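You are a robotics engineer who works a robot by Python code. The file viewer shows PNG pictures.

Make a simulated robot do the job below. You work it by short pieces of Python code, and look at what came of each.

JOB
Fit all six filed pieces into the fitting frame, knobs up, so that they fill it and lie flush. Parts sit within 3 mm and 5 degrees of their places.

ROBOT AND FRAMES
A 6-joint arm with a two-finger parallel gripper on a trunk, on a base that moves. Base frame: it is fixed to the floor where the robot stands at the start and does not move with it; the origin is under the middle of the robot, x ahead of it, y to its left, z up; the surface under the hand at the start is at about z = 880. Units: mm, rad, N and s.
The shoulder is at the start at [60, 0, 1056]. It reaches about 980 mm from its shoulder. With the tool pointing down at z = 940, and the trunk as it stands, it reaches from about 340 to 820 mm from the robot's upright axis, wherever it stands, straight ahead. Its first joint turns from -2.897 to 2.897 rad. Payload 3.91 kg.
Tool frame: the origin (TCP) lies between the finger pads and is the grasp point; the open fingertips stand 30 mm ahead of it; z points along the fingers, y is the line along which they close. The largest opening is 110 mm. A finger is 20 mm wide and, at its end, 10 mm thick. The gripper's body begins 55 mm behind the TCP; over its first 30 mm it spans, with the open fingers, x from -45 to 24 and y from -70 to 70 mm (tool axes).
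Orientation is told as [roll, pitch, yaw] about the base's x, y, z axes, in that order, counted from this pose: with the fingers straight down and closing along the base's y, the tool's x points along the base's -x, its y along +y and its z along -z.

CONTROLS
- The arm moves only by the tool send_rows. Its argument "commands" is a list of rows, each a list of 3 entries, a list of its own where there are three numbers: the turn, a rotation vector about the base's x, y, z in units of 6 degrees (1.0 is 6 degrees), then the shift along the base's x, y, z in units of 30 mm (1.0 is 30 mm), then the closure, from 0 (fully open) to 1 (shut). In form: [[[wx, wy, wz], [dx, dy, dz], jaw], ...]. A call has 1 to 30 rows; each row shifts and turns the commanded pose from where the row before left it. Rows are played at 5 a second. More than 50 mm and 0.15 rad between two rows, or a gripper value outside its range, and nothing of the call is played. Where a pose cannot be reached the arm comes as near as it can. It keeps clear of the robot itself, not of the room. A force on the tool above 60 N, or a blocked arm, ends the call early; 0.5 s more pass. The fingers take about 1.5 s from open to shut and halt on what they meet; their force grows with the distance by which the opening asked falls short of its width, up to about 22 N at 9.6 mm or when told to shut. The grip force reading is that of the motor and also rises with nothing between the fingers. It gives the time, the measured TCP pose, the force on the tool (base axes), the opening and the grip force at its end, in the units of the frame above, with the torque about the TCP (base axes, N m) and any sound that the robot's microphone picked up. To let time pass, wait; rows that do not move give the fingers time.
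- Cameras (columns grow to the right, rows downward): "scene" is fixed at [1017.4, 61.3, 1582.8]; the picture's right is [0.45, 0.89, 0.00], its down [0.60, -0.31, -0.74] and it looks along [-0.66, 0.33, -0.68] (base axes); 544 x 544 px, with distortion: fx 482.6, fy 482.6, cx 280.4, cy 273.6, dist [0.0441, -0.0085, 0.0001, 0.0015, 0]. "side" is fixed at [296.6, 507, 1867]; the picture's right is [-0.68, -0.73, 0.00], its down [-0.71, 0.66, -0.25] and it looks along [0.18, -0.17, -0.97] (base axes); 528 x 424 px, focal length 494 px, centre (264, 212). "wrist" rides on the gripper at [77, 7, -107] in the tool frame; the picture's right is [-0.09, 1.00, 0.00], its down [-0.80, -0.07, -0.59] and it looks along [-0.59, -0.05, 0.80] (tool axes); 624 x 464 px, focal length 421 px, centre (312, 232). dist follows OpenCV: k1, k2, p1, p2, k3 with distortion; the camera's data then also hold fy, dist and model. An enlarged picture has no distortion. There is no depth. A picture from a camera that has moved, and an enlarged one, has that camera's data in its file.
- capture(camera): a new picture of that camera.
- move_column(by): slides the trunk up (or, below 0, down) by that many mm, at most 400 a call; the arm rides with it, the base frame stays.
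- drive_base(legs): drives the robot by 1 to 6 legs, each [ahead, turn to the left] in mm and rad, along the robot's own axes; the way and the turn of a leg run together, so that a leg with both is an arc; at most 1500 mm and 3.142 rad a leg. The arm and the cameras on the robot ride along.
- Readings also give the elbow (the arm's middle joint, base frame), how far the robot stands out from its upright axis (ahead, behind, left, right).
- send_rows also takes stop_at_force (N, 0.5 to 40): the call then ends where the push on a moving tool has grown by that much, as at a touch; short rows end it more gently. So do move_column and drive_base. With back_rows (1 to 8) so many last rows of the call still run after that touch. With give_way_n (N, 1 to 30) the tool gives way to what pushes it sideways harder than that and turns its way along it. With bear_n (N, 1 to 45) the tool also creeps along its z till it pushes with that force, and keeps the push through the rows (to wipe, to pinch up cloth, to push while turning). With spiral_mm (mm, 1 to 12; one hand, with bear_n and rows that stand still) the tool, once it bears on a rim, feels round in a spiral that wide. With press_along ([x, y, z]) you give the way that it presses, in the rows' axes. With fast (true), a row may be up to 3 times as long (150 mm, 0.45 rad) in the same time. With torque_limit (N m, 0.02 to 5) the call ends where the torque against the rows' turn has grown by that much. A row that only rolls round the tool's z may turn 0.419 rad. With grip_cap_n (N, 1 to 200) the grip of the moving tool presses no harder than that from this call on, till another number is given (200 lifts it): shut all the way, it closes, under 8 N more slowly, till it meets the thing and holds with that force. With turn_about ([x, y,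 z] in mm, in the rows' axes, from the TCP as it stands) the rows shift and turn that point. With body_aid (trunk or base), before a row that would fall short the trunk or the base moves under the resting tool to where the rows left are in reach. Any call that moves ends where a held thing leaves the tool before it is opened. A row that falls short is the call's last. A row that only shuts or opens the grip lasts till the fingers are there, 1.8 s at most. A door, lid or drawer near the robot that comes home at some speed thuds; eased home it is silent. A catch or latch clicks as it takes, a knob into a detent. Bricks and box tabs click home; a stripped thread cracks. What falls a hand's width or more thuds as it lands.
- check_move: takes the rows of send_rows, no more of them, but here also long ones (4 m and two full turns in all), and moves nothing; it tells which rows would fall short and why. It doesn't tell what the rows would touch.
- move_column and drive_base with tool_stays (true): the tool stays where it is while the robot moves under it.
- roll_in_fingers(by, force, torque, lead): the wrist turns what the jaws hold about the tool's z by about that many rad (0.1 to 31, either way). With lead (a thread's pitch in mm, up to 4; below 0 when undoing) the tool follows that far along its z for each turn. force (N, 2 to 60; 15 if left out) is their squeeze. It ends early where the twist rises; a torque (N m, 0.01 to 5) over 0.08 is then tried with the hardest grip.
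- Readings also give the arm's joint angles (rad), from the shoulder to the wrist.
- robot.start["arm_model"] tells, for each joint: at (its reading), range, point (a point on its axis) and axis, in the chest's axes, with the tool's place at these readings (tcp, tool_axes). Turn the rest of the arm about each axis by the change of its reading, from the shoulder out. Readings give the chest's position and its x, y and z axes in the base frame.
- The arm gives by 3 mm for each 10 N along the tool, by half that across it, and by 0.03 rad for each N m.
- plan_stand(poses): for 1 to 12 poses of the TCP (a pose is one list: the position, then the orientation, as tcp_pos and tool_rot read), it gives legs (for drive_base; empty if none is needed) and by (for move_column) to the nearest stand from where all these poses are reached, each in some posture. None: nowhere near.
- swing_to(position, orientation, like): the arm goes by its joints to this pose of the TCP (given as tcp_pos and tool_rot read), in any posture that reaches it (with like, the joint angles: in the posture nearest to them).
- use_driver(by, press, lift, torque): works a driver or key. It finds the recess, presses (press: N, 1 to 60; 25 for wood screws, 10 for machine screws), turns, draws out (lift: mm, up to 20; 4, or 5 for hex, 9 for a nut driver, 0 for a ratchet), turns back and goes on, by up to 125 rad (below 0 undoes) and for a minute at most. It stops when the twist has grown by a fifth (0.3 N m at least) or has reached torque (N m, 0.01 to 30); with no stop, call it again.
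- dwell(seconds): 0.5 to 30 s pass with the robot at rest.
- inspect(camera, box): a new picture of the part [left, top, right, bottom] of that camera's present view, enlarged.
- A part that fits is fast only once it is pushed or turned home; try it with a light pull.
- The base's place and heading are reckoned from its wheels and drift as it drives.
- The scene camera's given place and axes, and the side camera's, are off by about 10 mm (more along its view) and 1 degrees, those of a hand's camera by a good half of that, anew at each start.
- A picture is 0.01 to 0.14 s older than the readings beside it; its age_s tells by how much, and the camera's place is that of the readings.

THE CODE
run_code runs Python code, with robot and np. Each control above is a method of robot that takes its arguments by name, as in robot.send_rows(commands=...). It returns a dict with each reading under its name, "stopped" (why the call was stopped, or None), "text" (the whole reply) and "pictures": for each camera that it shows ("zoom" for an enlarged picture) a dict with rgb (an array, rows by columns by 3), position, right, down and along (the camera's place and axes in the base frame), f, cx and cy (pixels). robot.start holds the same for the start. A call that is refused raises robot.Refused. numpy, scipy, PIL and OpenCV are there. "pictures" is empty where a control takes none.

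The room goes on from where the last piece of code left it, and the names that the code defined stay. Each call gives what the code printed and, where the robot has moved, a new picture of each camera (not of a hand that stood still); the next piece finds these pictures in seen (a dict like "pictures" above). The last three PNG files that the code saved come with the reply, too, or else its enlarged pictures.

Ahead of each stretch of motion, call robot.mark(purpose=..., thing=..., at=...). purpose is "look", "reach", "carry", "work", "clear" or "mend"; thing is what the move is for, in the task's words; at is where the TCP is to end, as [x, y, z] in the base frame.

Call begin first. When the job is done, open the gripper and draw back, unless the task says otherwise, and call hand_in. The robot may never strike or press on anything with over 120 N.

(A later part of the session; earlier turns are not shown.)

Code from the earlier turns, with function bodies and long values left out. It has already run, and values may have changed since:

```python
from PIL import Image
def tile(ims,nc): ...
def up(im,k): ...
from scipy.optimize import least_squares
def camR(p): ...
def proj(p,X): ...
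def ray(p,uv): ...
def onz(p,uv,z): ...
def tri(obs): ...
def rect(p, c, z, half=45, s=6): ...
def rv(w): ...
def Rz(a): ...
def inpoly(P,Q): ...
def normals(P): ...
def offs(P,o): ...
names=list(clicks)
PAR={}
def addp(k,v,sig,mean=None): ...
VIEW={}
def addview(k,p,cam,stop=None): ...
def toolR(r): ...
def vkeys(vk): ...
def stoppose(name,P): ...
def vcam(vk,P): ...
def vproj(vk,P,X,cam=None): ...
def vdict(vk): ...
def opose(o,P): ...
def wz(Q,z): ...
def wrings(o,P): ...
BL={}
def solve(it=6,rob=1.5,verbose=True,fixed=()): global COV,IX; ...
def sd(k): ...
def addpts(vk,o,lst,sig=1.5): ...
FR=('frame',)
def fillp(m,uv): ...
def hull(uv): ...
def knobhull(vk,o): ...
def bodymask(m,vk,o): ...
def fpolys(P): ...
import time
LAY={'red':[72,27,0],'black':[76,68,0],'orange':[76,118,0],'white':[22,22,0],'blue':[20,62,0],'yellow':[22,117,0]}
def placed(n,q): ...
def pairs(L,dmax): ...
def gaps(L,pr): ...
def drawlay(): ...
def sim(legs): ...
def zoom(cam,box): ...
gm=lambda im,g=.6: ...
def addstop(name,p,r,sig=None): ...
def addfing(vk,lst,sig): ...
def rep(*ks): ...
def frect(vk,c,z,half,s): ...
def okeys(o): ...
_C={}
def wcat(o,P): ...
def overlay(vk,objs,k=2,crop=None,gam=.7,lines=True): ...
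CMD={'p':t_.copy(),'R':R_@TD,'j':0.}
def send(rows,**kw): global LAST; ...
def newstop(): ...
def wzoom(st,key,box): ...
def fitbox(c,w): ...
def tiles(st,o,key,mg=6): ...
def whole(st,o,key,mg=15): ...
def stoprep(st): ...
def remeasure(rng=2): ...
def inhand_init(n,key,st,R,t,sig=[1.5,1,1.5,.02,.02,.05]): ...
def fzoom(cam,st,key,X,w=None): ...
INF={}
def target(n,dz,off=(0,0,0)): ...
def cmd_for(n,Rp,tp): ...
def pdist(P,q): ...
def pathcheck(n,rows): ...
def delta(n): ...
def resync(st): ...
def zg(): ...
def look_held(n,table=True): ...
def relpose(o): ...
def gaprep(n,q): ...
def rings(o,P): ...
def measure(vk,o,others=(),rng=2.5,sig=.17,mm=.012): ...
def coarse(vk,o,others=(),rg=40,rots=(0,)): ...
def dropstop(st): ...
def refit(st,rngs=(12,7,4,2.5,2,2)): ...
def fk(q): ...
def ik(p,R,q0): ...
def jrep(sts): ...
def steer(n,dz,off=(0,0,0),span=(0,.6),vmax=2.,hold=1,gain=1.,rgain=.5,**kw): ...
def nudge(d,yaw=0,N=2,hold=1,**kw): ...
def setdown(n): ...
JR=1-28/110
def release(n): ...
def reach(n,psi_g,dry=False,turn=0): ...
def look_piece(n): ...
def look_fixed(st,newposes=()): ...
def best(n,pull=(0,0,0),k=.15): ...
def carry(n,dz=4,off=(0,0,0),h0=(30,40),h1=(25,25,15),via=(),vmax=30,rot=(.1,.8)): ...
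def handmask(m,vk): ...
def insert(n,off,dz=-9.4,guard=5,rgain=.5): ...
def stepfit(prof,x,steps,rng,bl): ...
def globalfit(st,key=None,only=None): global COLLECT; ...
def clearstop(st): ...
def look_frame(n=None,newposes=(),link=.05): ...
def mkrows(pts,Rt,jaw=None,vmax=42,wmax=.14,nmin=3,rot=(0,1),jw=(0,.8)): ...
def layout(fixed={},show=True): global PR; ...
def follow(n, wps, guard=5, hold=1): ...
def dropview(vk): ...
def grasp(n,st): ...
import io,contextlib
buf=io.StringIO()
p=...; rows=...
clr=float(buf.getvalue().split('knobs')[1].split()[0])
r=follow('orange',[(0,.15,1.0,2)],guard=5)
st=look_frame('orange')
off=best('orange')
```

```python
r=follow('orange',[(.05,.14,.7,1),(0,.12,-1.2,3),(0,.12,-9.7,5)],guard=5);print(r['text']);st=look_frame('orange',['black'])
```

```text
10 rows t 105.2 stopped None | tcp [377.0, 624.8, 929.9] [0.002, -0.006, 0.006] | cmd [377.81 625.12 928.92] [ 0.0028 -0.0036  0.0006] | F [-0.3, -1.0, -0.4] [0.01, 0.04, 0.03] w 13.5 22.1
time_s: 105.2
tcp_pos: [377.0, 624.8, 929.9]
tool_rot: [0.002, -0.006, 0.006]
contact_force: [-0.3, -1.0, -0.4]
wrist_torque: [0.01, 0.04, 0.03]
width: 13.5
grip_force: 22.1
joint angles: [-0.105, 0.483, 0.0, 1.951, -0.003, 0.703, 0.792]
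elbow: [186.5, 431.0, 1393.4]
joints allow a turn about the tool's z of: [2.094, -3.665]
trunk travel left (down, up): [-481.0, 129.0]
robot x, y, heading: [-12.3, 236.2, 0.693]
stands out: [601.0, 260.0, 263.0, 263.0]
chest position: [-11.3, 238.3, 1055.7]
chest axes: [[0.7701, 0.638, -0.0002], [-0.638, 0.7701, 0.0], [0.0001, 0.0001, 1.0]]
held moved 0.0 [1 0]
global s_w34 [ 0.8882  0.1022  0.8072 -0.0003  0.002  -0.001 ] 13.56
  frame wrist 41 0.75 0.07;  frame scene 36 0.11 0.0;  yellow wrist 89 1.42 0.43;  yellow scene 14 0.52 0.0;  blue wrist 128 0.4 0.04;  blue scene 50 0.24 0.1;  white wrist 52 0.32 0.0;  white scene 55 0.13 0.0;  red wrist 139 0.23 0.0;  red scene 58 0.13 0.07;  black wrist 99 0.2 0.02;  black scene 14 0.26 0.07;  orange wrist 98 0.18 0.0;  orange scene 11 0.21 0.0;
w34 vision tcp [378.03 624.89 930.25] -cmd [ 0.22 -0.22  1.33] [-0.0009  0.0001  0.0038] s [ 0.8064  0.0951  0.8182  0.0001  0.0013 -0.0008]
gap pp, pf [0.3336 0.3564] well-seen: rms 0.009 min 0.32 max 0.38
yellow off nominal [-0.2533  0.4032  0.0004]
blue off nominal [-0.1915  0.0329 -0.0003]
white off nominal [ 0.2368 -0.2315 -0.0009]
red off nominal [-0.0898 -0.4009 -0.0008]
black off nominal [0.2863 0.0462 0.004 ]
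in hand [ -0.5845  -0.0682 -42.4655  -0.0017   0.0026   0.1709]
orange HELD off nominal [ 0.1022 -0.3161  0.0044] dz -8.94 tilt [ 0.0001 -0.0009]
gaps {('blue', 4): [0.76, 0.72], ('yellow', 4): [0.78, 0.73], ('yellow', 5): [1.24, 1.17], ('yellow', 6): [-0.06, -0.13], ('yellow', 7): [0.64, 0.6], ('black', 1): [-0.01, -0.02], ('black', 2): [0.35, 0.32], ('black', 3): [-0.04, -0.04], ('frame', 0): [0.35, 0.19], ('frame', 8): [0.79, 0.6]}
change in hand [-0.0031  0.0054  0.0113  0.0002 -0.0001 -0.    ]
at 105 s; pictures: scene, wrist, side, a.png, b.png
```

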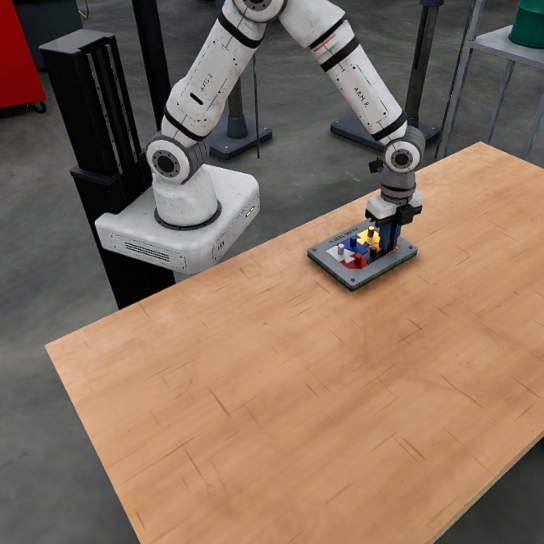

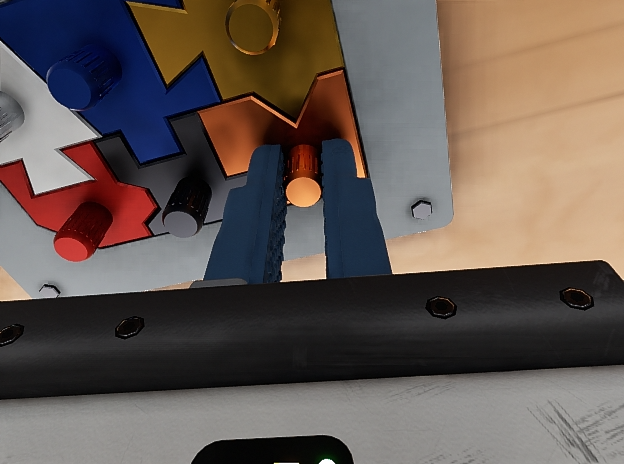

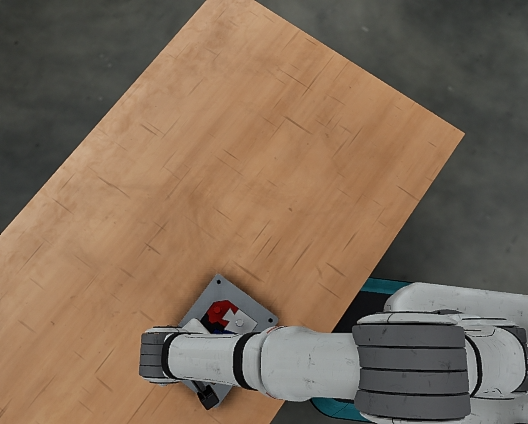

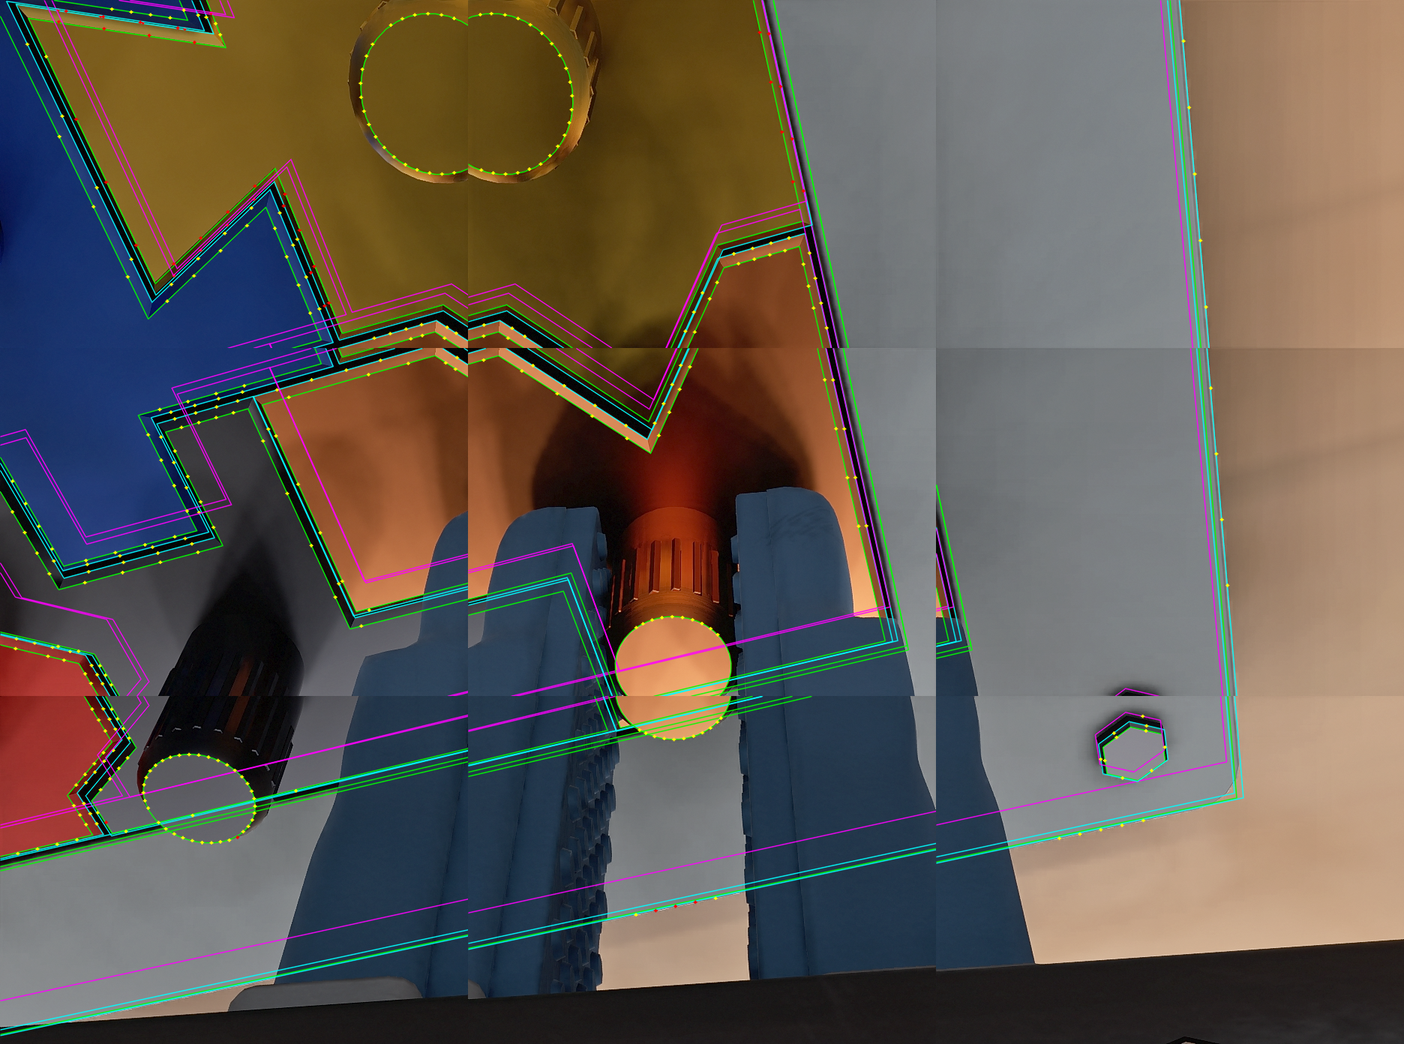

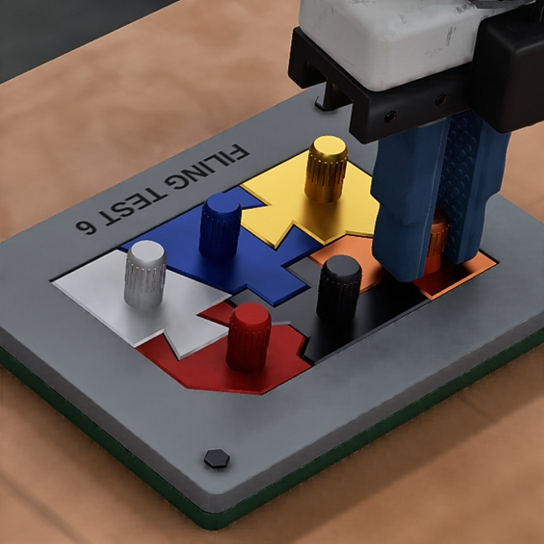

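```python
e=np.array([305,570,1075.])
robot.mark(purpose='clear',thing='orange filed piece and fitting frame',at=[float(x) for x in e])
r=send([[[0,0,0],[0,0,0],JR]]);setdown('orange');s=CMD['p'].copy()
r=send(mkrows([s+[0,0,50],s+[0,0,90],s+[0,0,120],e],Rz(0),0.,vmax=25,jw=(.5,1))+[[[0,0,0],[0,0,0],0.]]*2)
st=look_frame(None,names)
# free 6-DOF fit of each piece to check height and tilt
objs=[FR]+list(INF.values());V=[k for k in VIEW if VIEW[k]['stop']==st]
for n,x in INF.items():
    def f(v):
        R,t=opose(x,PAR);X=np.concatenate(rings(x,PAR))@(rv(v[3:])@R).T+t+v[:3];key=(x,)+tuple(PAR[q].tobytes() for q in okeys(x));_C[key]=X
        out=np.concatenate([BL['e',k,x][1](PAR) for k in V if ('e',k,x) in BL]);_C.pop(key);return out
    v=least_squares(f,np.zeros(6),loss='soft_l1',x_scale=[1,1,1,.02,.02,.02]).x
    print(n,'top above rim',round(v[2]+PAR['g'][1]-PAR['fg'][5],2),'tilt deg',np.degrees(v[3:5]).round(2))
rep('fr')
Image.fromarray(up(zoom('wrist',[120,0,520,297])['rgb'],2)).save('a.png');Image.fromarray(up(zoom('scene',[302,195,422,315])['rgb'],2)).save('b.png')
```

```text
1 rows t 106.0 stopped None | tcp [377.2, 625.0, 929.7] [0.002, -0.004, 0.006] | cmd [377.81 625.12 928.92] [ 0.0028 -0.0036  0.0006] | F [-0.4, -0.2, 0.2] [-0.01, 0.01, -0.01] w 28.3 0.1
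14 rows t 108.9 stopped None | tcp [306.5, 569.4, 1076.0] [-0.002, -0.001, -0.002] | cmd [ 305.  570. 1075.] [ 0.  0. -0.] | F [-0.6, 0.0, 0.8] [0.03, -0.01, -0.02] w 109.4 0.0
global s_w35 [-0.5316  0.6124  0.1395 -0.0013  0.     -0.0002] 16.24
  frame wrist 115 0.32 0.17;  frame scene 43 0.12 0.0;  yellow wrist 143 0.18 0.08;  yellow scene 57 0.24 0.0;  blue wrist 118 0.37 0.09;  blue scene 50 0.33 0.12;  white wrist 122 0.04 0.0;  white scene 55 0.13 0.0;  red wrist 123 0.33 0.19;  red scene 58 0.11 0.07;  black wrist 114 0.33 0.03;  black scene 55 0.14 0.04;  orange wrist 94 0.24 0.0;  orange scene 53 0.24 0.0;
w35 vision tcp [ 306.05  569.47 1075.45] -cmd [ 1.05 -0.53  0.45] [-0.0007 -0.0003 -0.0018] s [-0.4462  0.3728 -0.0019 -0.0002 -0.0002  0.0002]
gap pp, pf [0.3321 0.3587] well-seen: rms 0.009 min 0.32 max 0.38
yellow off nominal [-0.229   0.3043 -0.0017]
blue off nominal [-0.1191  0.0037 -0.0002]
white off nominal [ 0.2569 -0.2074 -0.0016]
red off nominal [-0.0724 -0.3895 -0.0012]
black off nominal [0.2996 0.0302 0.0043]
orange off nominal [ 0.2337 -0.3068  0.0052]
yellow top above rim 0.3 tilt deg [0.   0.03]
blue top above rim 0.32 tilt deg [-0.01  0.1 ]
white top above rim 0.24 tilt deg [-0.01  0.03]
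red top above rim 0.17 tilt deg [-0.01 -0.05]
black top above rim 0.22 tilt deg [-0.02  0.04]
orange top above rim 0.3 tilt deg [ 0.02 -0.07]
fr [324.7136 497.2863   0.1812] +- [0.0951 0.0943 0.0003]
at 109 s; pictures: scene, wrist, side, a.png, b.png
```

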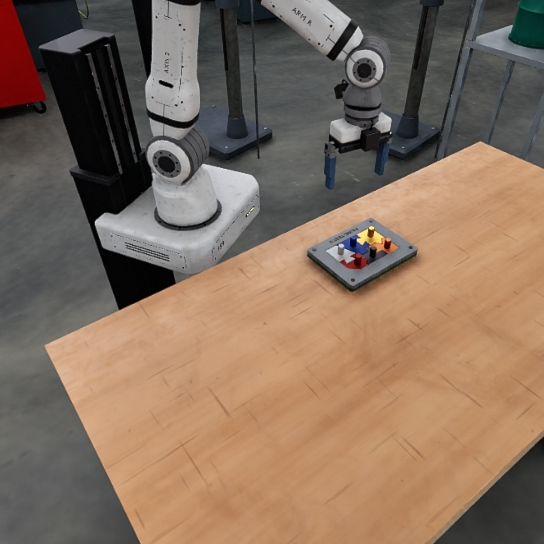

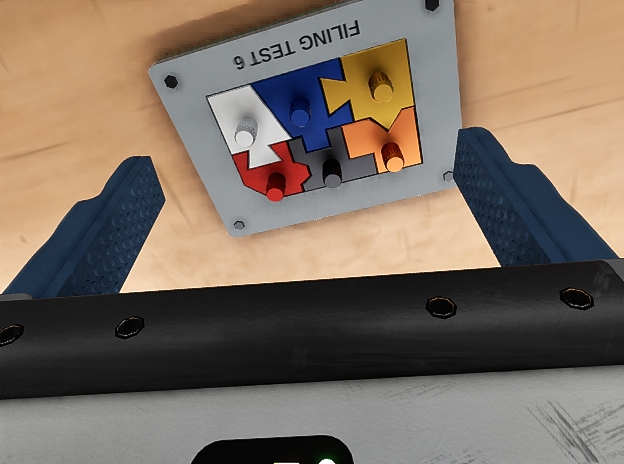

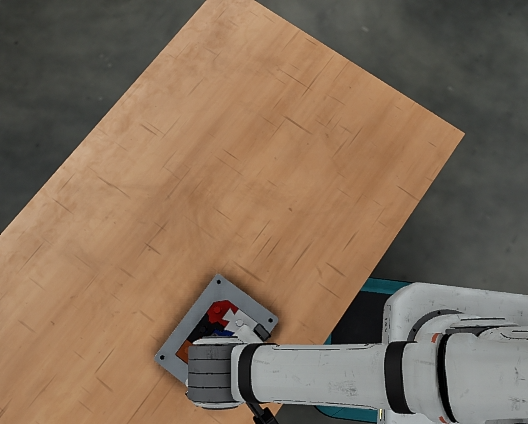

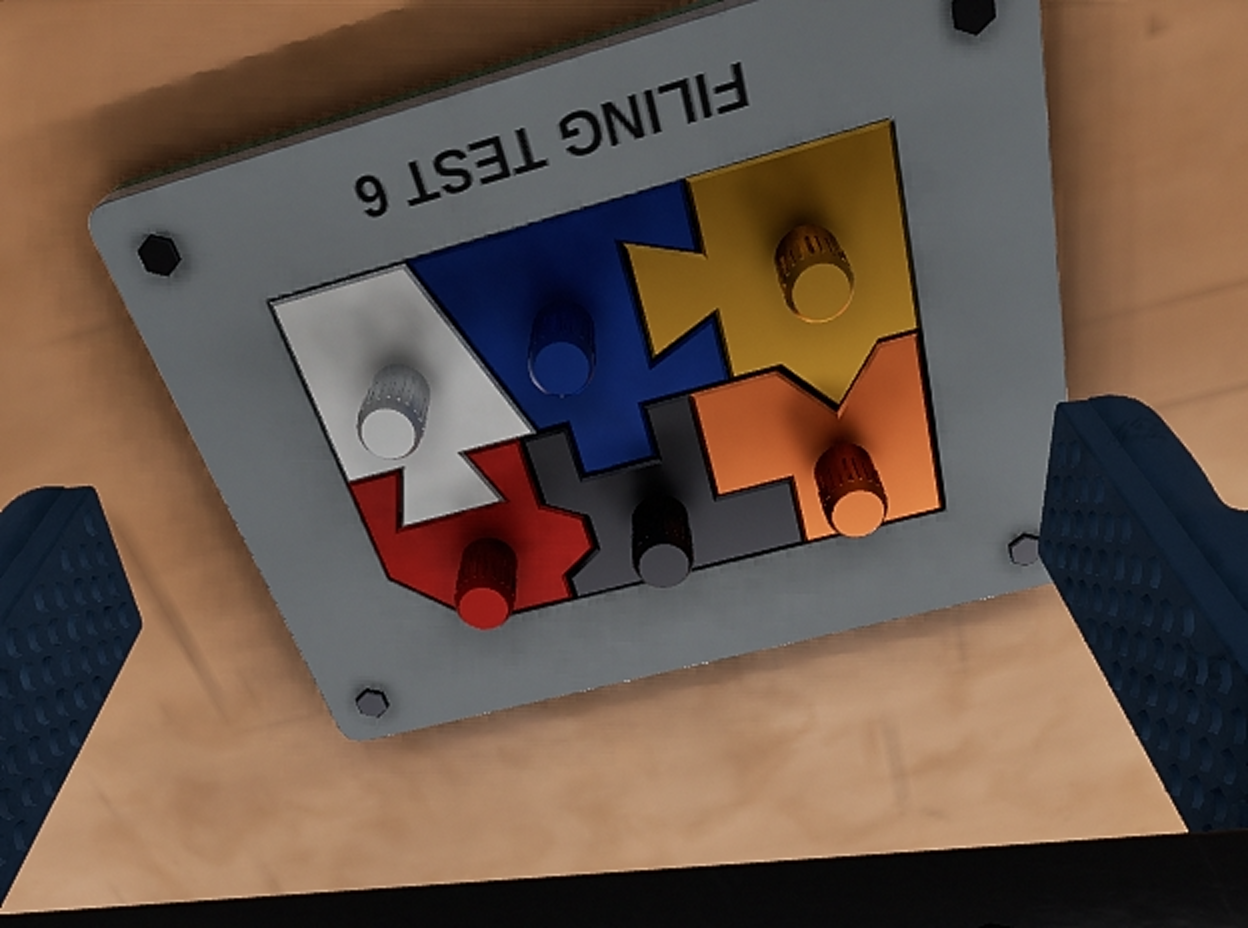

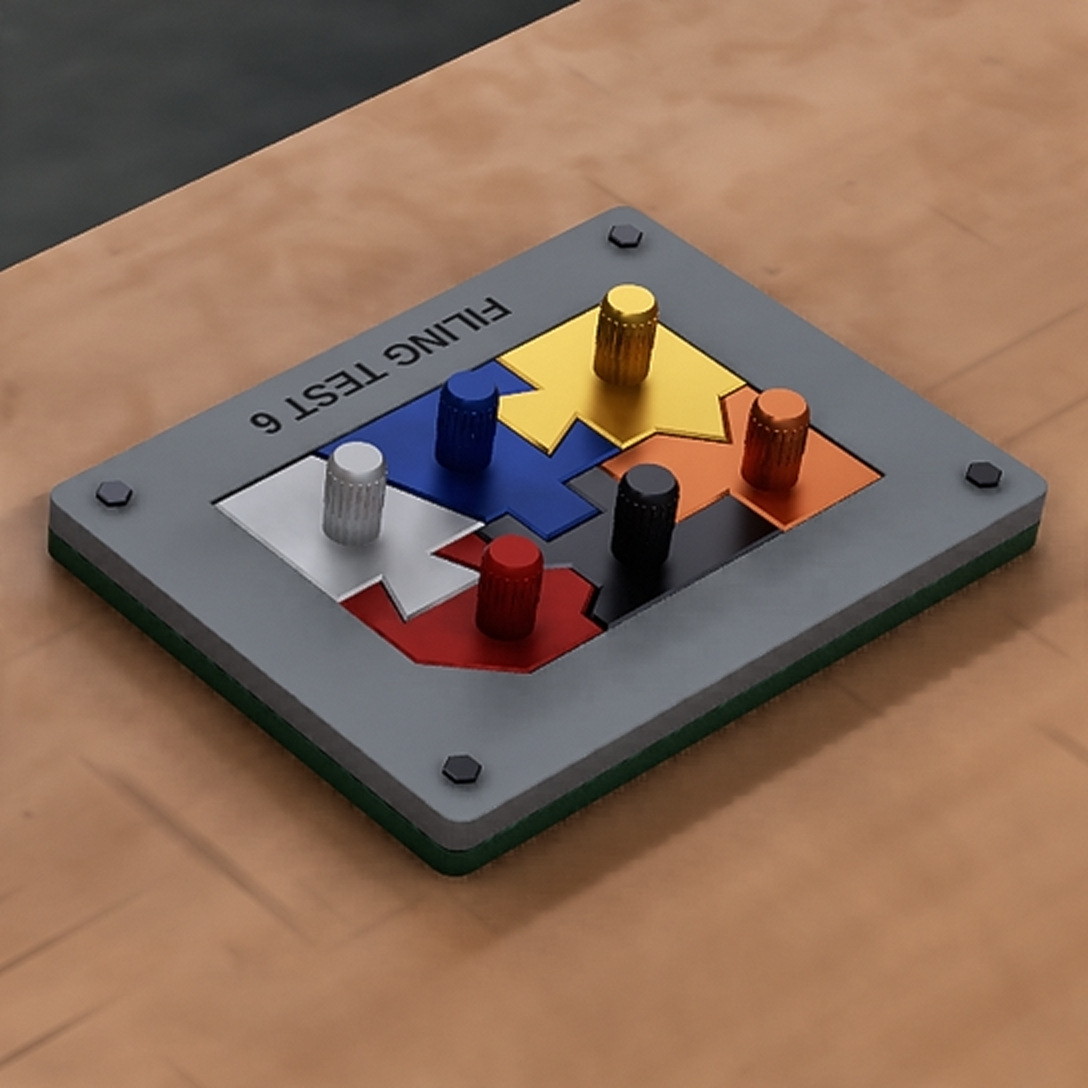

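Request:
hand_in()

```text
Handed in.
```

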